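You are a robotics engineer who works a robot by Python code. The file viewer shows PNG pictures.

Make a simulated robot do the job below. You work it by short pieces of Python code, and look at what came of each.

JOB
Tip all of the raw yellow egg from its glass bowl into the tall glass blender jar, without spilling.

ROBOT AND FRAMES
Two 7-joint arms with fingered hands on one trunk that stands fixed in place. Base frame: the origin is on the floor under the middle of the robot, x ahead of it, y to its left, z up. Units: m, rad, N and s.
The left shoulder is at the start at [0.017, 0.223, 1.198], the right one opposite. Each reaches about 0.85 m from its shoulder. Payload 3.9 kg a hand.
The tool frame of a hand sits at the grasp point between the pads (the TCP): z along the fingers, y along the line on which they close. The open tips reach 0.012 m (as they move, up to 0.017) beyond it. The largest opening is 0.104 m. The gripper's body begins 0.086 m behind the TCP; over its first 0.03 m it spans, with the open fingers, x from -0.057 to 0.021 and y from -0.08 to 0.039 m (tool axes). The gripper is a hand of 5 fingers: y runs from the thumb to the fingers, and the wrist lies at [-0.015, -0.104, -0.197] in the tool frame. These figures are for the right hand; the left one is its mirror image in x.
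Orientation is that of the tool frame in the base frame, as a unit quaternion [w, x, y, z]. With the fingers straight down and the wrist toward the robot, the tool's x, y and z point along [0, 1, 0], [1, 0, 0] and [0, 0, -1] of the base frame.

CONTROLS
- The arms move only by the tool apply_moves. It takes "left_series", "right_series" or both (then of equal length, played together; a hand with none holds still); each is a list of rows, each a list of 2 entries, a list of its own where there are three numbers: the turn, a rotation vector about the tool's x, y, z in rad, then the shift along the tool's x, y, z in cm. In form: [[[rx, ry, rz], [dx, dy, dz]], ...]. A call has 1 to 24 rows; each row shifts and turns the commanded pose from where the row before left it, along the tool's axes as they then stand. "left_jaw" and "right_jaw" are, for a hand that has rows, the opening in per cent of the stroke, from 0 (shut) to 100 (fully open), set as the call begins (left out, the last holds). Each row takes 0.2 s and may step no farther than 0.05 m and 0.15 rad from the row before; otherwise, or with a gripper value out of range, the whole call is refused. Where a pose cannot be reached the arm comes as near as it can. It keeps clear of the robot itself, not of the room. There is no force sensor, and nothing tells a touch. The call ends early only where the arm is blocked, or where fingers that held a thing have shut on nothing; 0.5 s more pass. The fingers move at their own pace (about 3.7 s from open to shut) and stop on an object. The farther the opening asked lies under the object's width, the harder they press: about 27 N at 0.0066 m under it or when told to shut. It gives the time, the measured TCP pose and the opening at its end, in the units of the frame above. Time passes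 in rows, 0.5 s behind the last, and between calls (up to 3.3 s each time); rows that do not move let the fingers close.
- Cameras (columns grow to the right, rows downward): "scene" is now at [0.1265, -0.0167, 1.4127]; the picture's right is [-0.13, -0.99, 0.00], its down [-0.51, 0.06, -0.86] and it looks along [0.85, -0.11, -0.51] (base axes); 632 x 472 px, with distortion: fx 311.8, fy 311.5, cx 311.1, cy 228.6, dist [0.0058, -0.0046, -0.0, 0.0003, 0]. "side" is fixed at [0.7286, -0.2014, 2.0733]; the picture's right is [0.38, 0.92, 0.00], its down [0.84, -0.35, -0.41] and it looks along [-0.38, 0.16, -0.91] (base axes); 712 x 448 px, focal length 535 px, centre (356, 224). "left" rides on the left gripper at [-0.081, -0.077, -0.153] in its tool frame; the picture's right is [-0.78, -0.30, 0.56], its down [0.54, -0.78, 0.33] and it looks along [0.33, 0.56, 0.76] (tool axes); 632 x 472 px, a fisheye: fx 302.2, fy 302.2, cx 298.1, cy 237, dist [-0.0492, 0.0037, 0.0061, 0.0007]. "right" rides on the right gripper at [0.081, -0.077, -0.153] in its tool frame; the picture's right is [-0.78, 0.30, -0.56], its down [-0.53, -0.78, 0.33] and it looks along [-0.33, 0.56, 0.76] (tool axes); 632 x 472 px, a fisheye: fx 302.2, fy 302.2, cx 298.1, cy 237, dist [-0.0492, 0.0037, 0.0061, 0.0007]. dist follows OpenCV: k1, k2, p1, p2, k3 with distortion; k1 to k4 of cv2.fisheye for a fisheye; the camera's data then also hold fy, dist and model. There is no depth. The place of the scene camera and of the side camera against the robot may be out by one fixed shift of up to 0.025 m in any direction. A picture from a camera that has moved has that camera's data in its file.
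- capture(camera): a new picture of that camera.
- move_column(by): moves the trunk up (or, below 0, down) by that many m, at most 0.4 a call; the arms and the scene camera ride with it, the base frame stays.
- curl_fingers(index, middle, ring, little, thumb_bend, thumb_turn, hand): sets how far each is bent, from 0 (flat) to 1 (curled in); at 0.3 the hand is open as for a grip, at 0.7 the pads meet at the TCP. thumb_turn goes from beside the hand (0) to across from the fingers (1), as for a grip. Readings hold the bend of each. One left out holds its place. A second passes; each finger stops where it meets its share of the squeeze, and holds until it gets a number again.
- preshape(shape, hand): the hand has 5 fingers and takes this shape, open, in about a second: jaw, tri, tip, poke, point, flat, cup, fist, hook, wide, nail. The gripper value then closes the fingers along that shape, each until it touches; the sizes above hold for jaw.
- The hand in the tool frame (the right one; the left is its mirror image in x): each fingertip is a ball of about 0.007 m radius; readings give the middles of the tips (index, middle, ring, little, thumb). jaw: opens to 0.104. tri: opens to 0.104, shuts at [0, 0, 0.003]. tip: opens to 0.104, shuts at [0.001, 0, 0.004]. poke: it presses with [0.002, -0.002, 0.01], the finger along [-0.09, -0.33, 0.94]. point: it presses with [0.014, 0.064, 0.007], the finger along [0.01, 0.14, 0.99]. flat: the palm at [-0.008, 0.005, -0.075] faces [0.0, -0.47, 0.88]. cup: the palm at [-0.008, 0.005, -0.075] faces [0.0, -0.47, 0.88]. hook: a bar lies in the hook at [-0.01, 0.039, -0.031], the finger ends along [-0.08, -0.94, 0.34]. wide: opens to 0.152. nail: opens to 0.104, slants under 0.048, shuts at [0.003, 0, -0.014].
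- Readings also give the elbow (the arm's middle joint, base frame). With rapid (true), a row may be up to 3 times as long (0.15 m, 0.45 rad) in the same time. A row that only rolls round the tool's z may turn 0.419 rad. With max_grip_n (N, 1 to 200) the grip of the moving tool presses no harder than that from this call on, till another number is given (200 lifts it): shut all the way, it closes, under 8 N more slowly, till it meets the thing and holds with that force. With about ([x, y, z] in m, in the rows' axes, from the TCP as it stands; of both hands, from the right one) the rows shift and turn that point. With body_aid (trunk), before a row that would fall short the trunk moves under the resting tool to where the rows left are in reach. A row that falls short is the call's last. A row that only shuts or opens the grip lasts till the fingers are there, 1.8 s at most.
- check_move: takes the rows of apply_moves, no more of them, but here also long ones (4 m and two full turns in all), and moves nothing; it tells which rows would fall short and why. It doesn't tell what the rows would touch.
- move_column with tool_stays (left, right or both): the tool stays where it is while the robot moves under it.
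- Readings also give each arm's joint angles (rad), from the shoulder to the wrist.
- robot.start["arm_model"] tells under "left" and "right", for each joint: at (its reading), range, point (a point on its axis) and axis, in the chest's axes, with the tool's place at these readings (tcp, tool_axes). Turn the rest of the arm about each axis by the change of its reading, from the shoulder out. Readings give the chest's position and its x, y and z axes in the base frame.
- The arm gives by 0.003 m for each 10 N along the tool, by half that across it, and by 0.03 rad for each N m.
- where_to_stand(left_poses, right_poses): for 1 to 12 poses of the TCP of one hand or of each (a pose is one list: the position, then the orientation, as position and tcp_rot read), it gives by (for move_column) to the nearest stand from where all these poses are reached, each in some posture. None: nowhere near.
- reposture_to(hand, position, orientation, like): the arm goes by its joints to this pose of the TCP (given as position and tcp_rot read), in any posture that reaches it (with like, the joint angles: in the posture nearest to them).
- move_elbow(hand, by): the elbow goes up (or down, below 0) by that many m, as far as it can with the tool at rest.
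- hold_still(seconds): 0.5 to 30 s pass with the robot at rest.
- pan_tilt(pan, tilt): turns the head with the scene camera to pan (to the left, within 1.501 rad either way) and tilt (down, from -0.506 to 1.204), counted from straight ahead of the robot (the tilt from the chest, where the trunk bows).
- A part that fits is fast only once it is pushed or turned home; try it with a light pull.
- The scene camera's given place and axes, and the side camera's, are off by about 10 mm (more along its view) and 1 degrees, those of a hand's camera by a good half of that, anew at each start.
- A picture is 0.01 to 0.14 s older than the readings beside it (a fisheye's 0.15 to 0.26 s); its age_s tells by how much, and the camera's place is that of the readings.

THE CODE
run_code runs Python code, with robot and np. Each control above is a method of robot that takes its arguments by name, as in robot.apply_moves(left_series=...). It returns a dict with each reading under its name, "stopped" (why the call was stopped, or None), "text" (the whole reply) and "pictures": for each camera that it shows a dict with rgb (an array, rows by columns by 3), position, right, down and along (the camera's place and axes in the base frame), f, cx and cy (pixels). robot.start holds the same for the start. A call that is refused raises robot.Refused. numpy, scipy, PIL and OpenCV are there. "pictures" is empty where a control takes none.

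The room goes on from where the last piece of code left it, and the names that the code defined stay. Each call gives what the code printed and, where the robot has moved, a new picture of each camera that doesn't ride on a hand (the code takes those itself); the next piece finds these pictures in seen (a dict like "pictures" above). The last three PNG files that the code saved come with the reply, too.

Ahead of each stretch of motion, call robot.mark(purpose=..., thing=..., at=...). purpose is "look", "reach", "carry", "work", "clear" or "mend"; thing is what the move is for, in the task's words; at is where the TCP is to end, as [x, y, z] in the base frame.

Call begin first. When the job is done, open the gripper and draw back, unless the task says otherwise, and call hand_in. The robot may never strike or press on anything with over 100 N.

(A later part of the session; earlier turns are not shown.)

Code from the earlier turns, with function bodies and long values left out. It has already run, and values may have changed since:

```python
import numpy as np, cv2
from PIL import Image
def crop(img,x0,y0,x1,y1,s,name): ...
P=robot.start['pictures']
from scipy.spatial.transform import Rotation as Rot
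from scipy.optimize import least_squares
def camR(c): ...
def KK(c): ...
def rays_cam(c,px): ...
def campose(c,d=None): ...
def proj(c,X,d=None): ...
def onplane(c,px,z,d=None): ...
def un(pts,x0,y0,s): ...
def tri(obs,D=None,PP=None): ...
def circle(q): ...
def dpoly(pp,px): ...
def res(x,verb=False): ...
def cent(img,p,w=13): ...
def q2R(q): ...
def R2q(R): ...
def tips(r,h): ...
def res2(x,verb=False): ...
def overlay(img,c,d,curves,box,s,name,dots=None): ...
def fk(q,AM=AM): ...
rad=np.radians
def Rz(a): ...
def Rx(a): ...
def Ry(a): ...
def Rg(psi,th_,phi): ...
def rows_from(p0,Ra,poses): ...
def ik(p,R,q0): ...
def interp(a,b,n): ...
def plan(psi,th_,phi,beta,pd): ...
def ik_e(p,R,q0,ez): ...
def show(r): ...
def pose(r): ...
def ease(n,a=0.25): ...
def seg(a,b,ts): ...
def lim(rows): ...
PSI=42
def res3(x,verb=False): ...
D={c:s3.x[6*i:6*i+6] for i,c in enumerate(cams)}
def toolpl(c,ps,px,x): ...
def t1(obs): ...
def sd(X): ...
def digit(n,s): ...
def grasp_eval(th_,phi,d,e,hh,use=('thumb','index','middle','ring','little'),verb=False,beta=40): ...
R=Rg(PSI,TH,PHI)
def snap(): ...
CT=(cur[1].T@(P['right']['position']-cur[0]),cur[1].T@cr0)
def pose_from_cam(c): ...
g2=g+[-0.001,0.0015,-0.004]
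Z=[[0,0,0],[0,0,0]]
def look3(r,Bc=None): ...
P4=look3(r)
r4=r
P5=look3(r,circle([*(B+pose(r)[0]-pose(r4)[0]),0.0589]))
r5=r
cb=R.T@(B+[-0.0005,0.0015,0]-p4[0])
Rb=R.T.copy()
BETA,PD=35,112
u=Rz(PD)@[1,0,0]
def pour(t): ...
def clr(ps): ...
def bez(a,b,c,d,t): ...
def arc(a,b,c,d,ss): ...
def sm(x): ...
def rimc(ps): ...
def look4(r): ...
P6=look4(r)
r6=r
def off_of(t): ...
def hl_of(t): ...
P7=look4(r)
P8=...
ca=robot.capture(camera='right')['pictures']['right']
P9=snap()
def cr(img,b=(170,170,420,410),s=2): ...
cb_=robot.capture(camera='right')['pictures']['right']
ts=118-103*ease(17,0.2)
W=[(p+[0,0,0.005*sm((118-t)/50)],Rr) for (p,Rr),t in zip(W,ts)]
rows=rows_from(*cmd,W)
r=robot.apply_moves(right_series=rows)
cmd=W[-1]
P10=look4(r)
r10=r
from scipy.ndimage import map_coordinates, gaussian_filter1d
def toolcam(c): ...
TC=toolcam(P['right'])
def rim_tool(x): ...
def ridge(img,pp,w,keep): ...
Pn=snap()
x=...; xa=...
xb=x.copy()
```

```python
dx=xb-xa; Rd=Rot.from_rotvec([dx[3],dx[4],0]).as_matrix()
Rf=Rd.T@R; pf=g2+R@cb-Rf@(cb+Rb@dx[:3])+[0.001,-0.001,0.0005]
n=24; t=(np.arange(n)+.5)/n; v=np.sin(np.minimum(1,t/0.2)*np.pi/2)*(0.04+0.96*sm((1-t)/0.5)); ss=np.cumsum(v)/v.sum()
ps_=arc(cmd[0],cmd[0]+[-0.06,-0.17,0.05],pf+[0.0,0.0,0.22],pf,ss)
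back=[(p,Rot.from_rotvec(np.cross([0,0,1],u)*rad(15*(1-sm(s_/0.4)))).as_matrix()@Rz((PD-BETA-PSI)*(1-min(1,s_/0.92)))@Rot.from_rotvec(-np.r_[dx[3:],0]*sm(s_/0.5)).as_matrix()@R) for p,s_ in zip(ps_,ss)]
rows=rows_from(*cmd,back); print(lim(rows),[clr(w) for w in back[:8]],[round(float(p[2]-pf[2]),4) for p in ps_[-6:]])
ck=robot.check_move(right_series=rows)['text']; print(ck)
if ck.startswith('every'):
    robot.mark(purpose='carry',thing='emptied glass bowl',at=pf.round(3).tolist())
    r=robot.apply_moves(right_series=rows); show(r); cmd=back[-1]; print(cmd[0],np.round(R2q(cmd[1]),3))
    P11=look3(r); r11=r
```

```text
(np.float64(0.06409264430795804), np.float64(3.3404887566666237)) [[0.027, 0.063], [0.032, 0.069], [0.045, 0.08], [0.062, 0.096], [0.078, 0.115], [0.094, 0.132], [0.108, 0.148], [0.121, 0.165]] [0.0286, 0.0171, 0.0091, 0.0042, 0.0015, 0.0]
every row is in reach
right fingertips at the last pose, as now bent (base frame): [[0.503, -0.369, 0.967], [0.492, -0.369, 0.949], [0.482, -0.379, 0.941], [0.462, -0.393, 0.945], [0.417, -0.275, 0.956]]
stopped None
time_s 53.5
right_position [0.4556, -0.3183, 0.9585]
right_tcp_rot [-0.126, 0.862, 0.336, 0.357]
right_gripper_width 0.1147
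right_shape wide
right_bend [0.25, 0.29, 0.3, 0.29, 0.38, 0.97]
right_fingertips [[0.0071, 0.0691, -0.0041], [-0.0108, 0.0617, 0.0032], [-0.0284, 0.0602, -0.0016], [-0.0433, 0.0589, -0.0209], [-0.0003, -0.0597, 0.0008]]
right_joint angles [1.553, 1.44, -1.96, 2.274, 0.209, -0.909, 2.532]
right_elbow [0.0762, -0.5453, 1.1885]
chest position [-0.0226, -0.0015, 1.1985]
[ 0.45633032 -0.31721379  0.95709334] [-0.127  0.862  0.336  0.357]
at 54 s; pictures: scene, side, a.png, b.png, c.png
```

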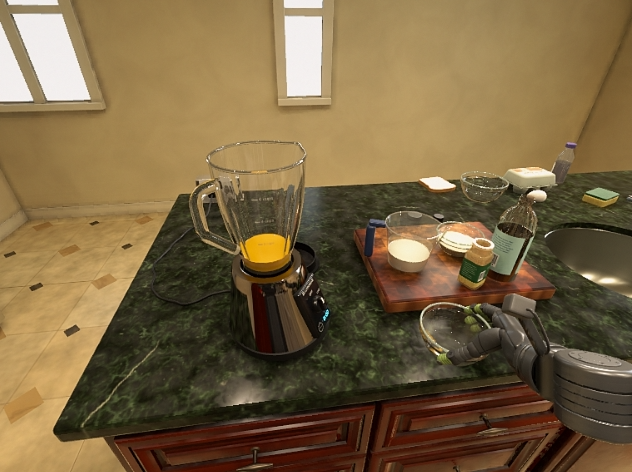

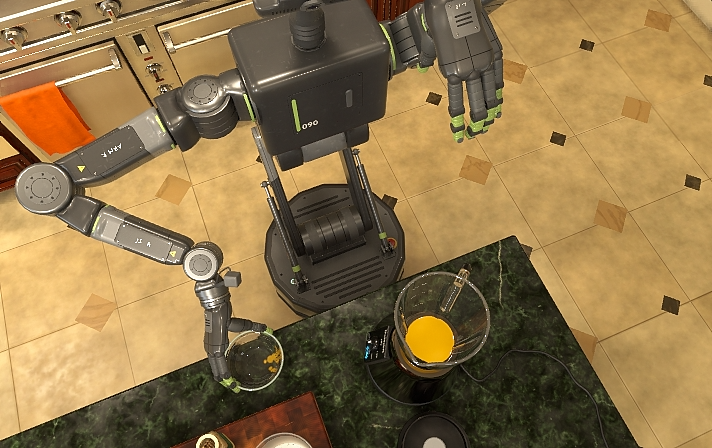

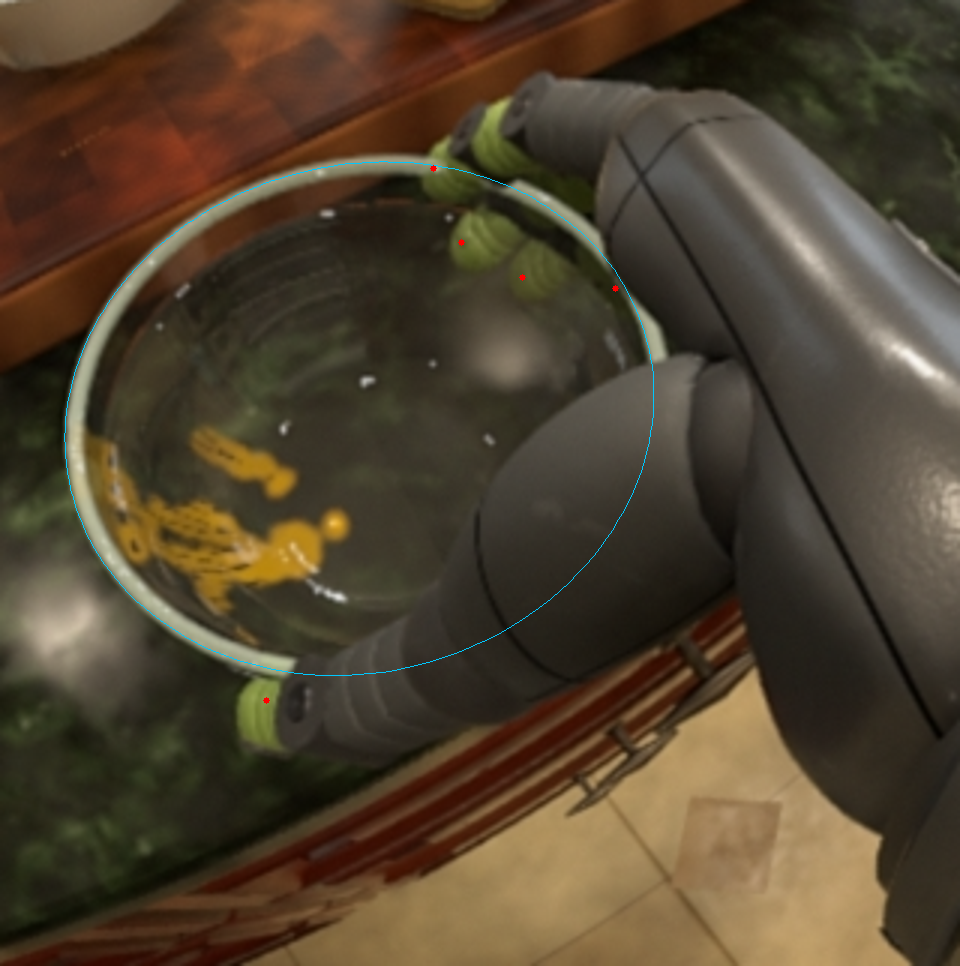

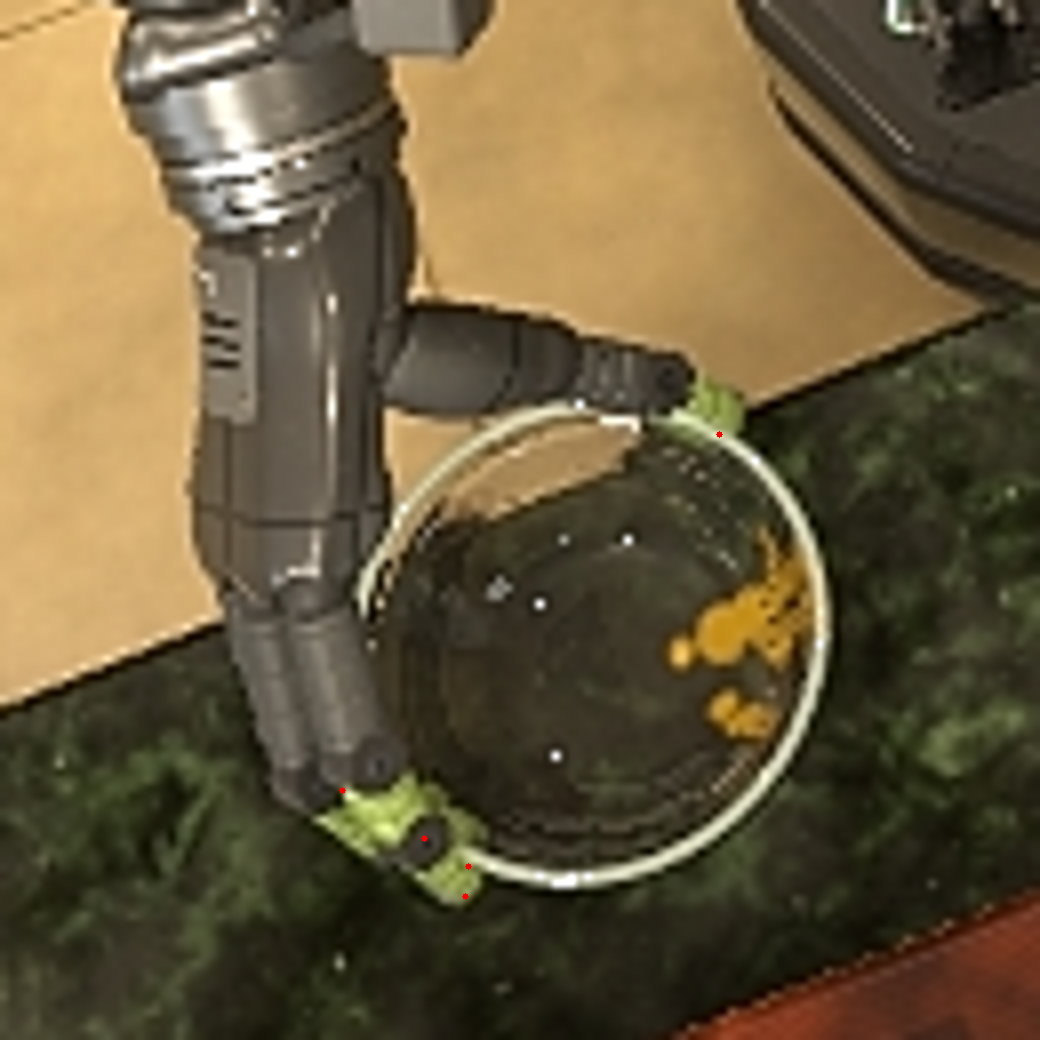

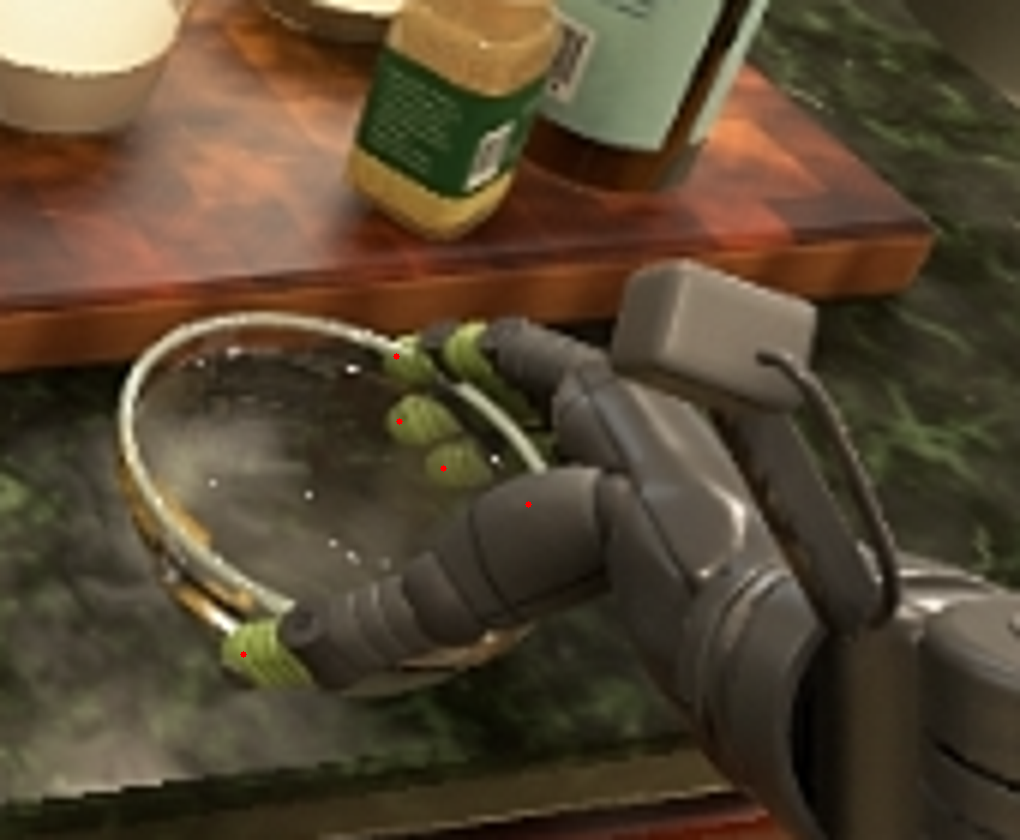

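```python
hd=Rz(PSI)@[1,0,0]
end=pf-hd*0.09+[0,0,0.16]
robot.mark(purpose='clear',thing='emptied glass bowl',at=end.round(3).tolist())
w=(pf+[0,0,-0.001],cmd[1])
r=robot.apply_moves(right_series=rows_from(*cmd,[w])+[Z]*4,right_jaw=100); show(r); cmd=w
P12=look3(r)
```

```text
stopped None
time_s 56.2
right_position [0.456, -0.3176, 0.958]
right_tcp_rot [-0.127, 0.862, 0.337, 0.358]
right_gripper_width 0.1519
right_shape wide
right_bend [0.15, 0.16, 0.13, 0.01, 0.0, 1.0]
right_fingertips [[0.0062, 0.0823, -0.0136], [-0.011, 0.0831, -0.0133], [-0.0278, 0.084, -0.0169], [-0.045, 0.075, -0.0349], [0.0, -0.0844, -0.0149]]
right_joint angles [1.55, 1.44, -1.96, 2.272, 0.208, -0.906, 2.534]
right_elbow [0.0762, -0.5453, 1.1885]
chest position [-0.0228, -0.0015, 1.1985]
at 56 s; pictures: scene, side, a.png, b.png, c.png
```

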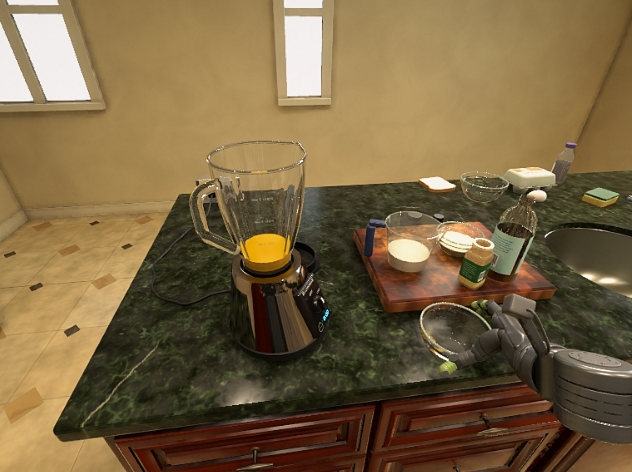

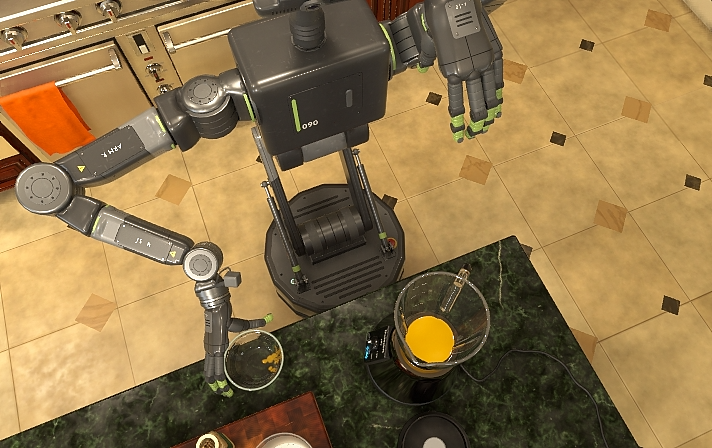

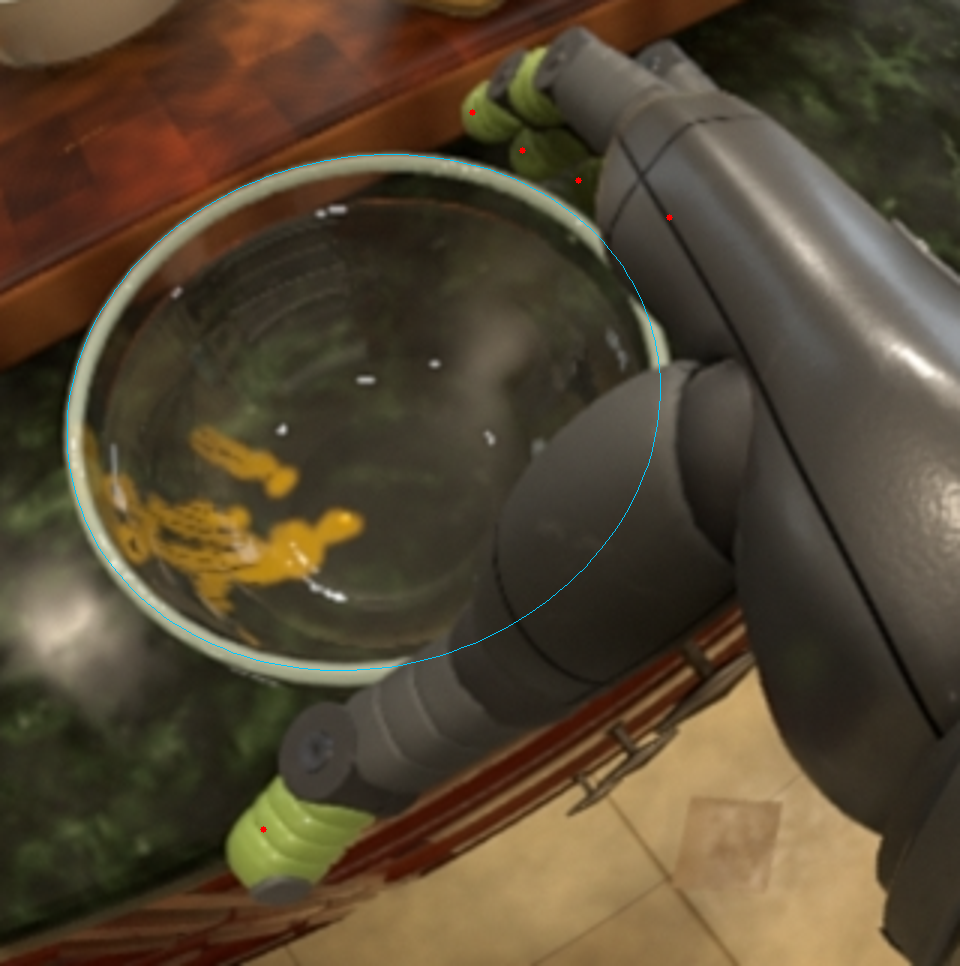

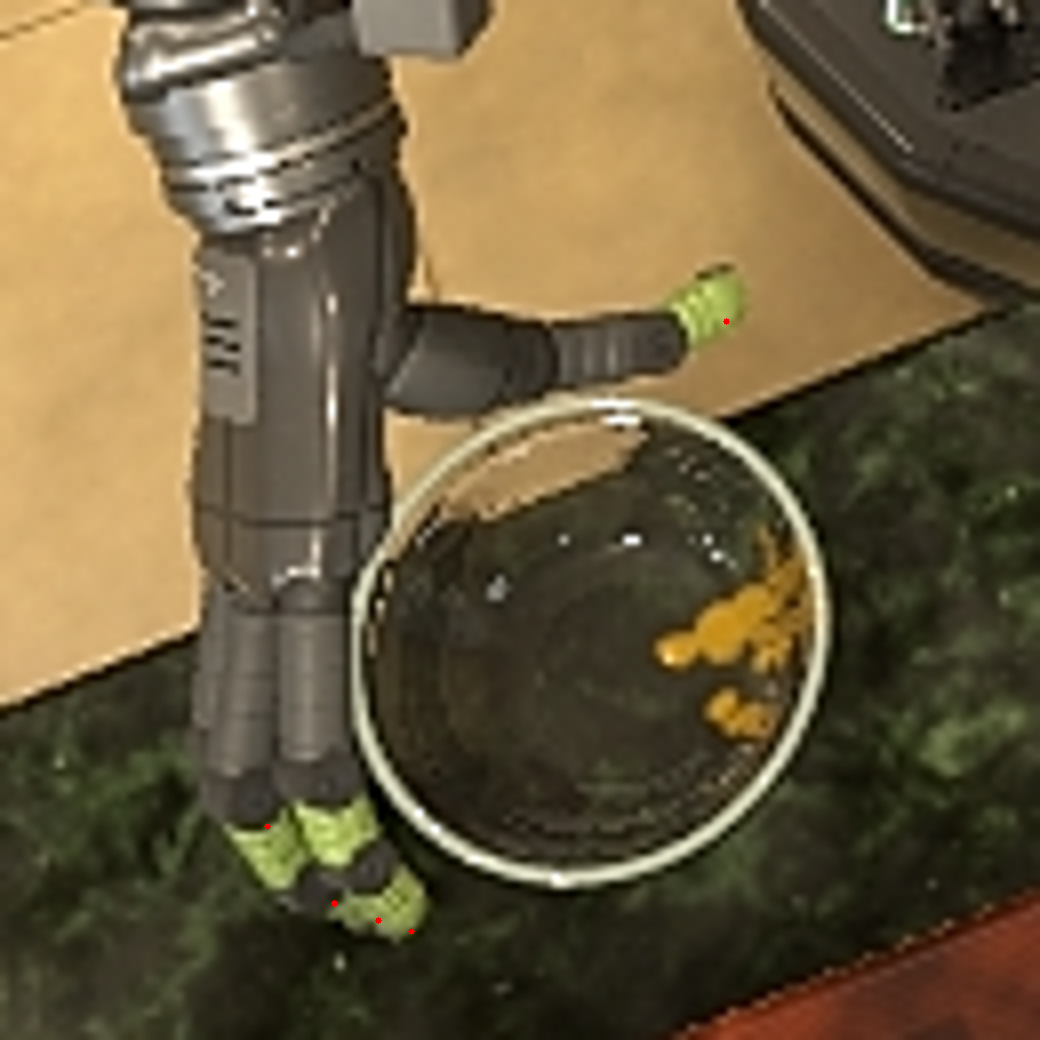

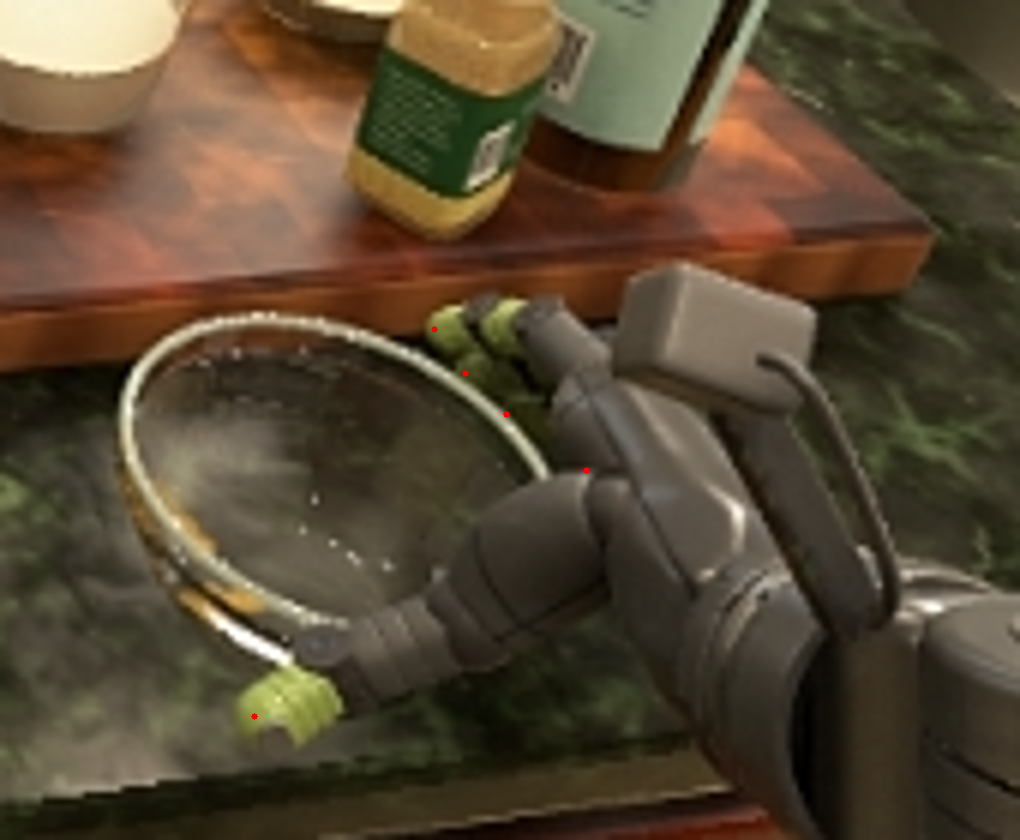

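```python
end=pf+[-0.045,-0.075,0.19]
robot.mark(purpose='clear',thing='emptied glass bowl',at=end.round(3).tolist())
ps_=arc(cmd[0],cmd[0]-hd*0.035+[0,0,0.06],end+[0.008,0.03,-0.06],end,ease(9,0.35))
rows=rows_from(*cmd,[(p,cmd[1]) for p in ps_]); print(lim(rows))
ck=robot.check_move(right_series=rows)['text']; print(ck)
if ck.startswith('every'):
    r=robot.apply_moves(right_series=rows); show(r)
Pn=snap()
crop(Pn['side']['rgb'],200,240,540,448,4,'a.png')
crop(Pn['left']['rgb'],310,100,600,360,4,'b.png')
crop(Pn['scene']['rgb'],170,125,520,400,4,'c.png')
```

```text
(np.float64(0.0), np.float64(3.1228712234096707))
every row is in reach
right fingertips at the last pose, as now bent (base frame): [[0.462, -0.457, 1.166], [0.454, -0.466, 1.152], [0.443, -0.477, 1.143], [0.419, -0.487, 1.144], [0.347, -0.338, 1.157]]
stopped None
time_s 59.2
right_position [0.4105, -0.393, 1.1494]
right_tcp_rot [-0.127, 0.862, 0.337, 0.357]
right_gripper_width 0.1519
right_shape wide
right_bend [0.15, 0.16, 0.13, 0.01, 0.0, 1.0]
right_fingertips [[0.0056, 0.082, -0.0138], [-0.011, 0.0831, -0.0133], [-0.0278, 0.084, -0.0169], [-0.045, 0.075, -0.0349], [0.0, -0.0844, -0.0149]]
right_joint angles [1.861, 1.768, -1.484, 2.302, 1.155, -1.08, 1.728]
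right_elbow [-0.0252, -0.5468, 1.1864]
chest position [-0.0233, -0.0016, 1.1972]
at 59 s; pictures: scene, side, a.png, b.png, c.png
```

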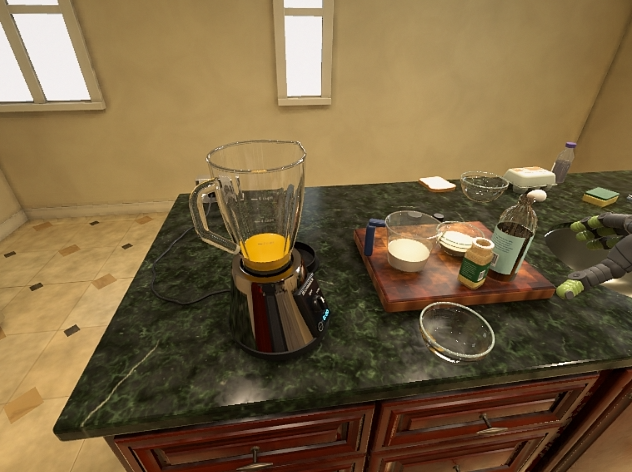

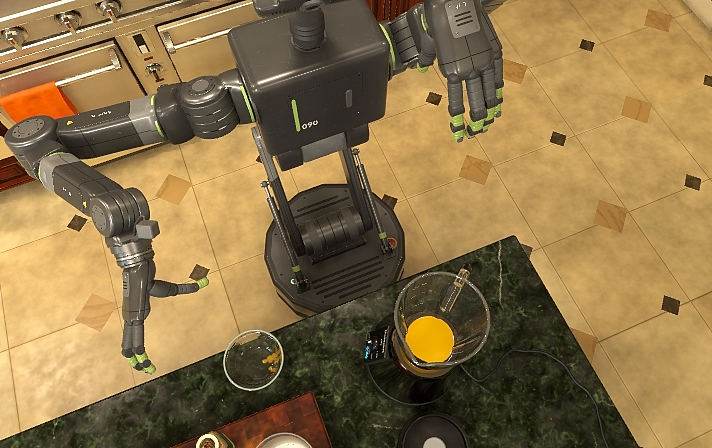

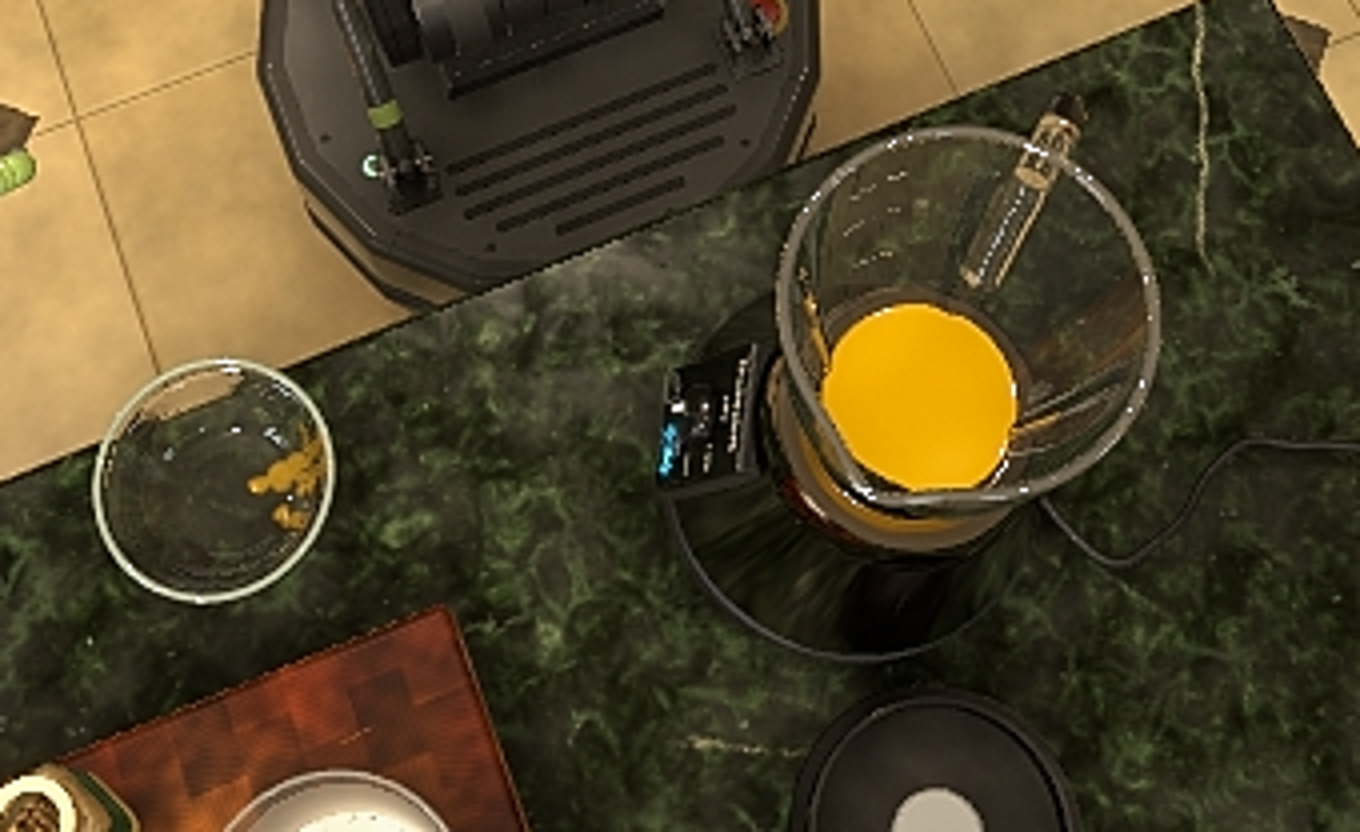

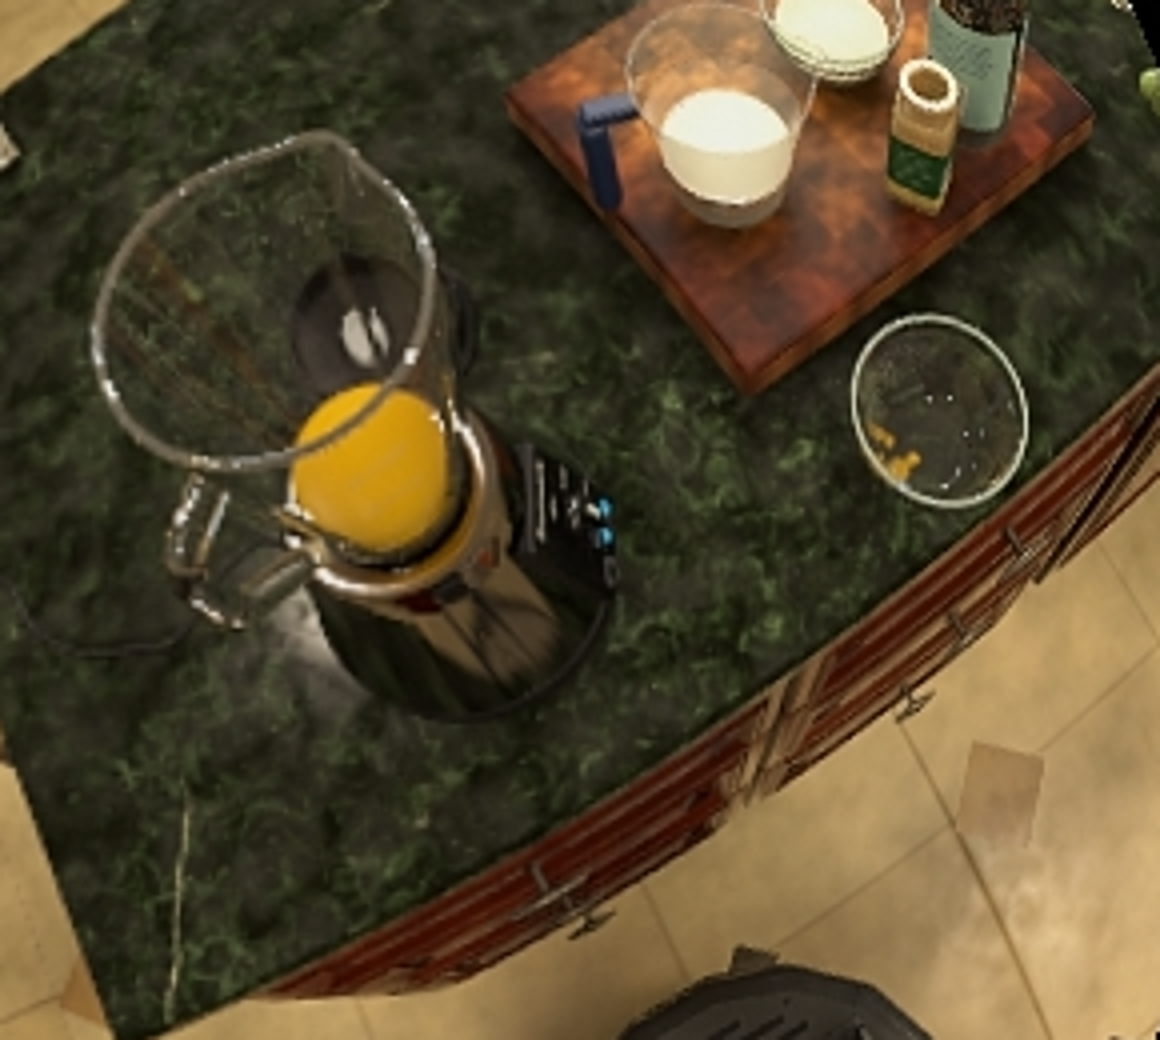

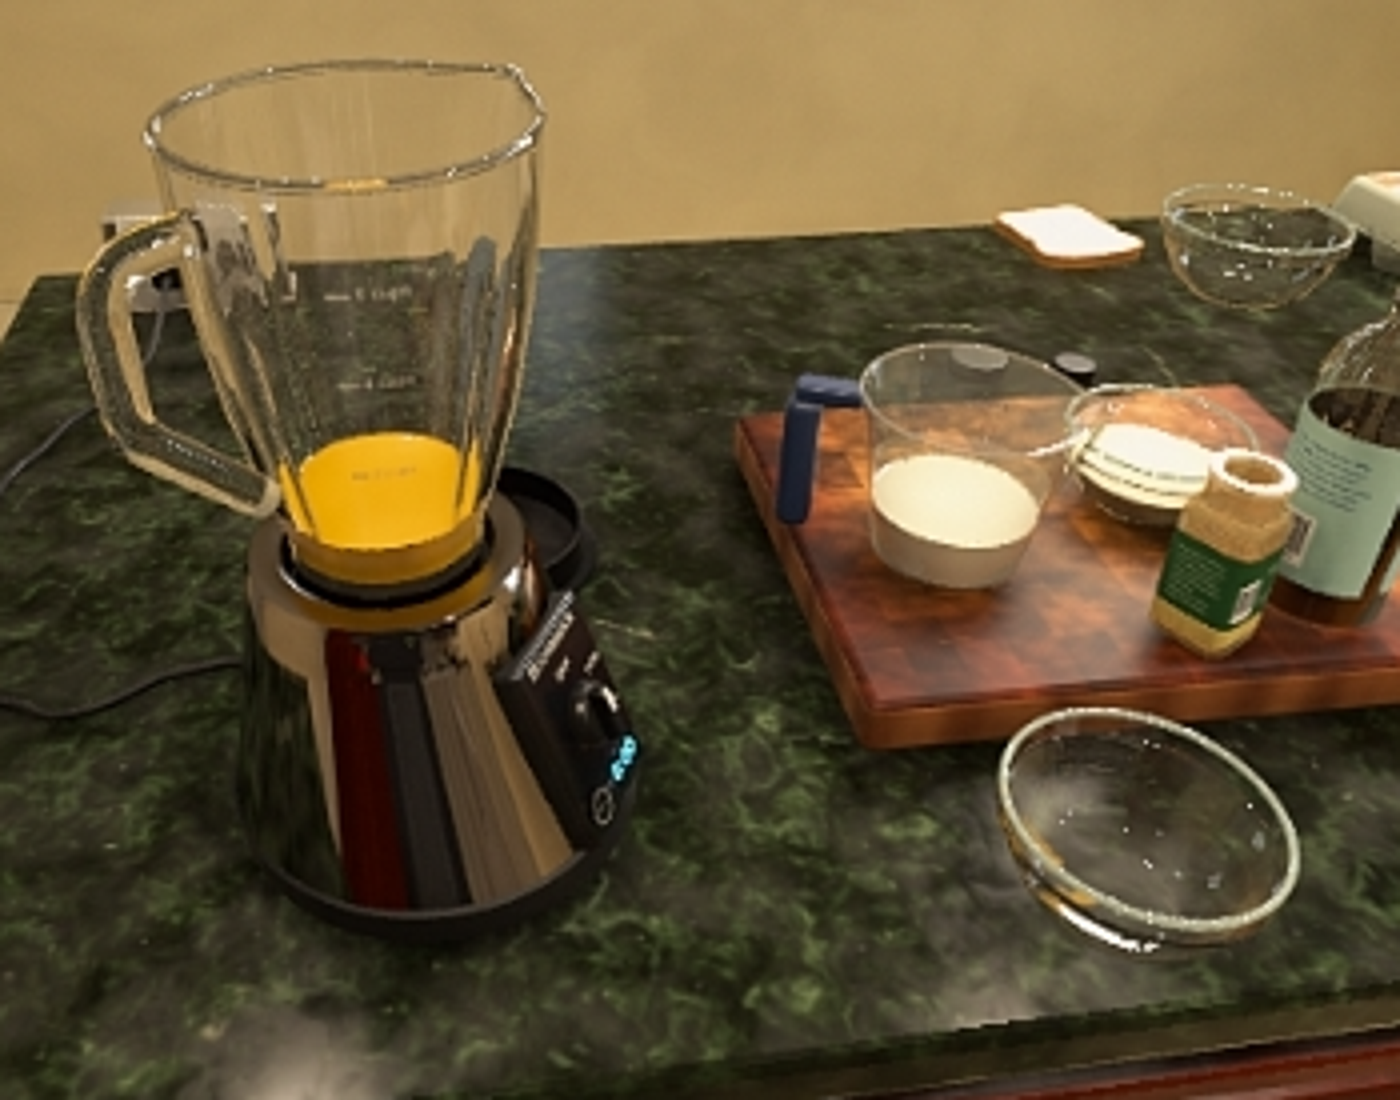

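Request:
hand_in()

```text
Handed in.
```

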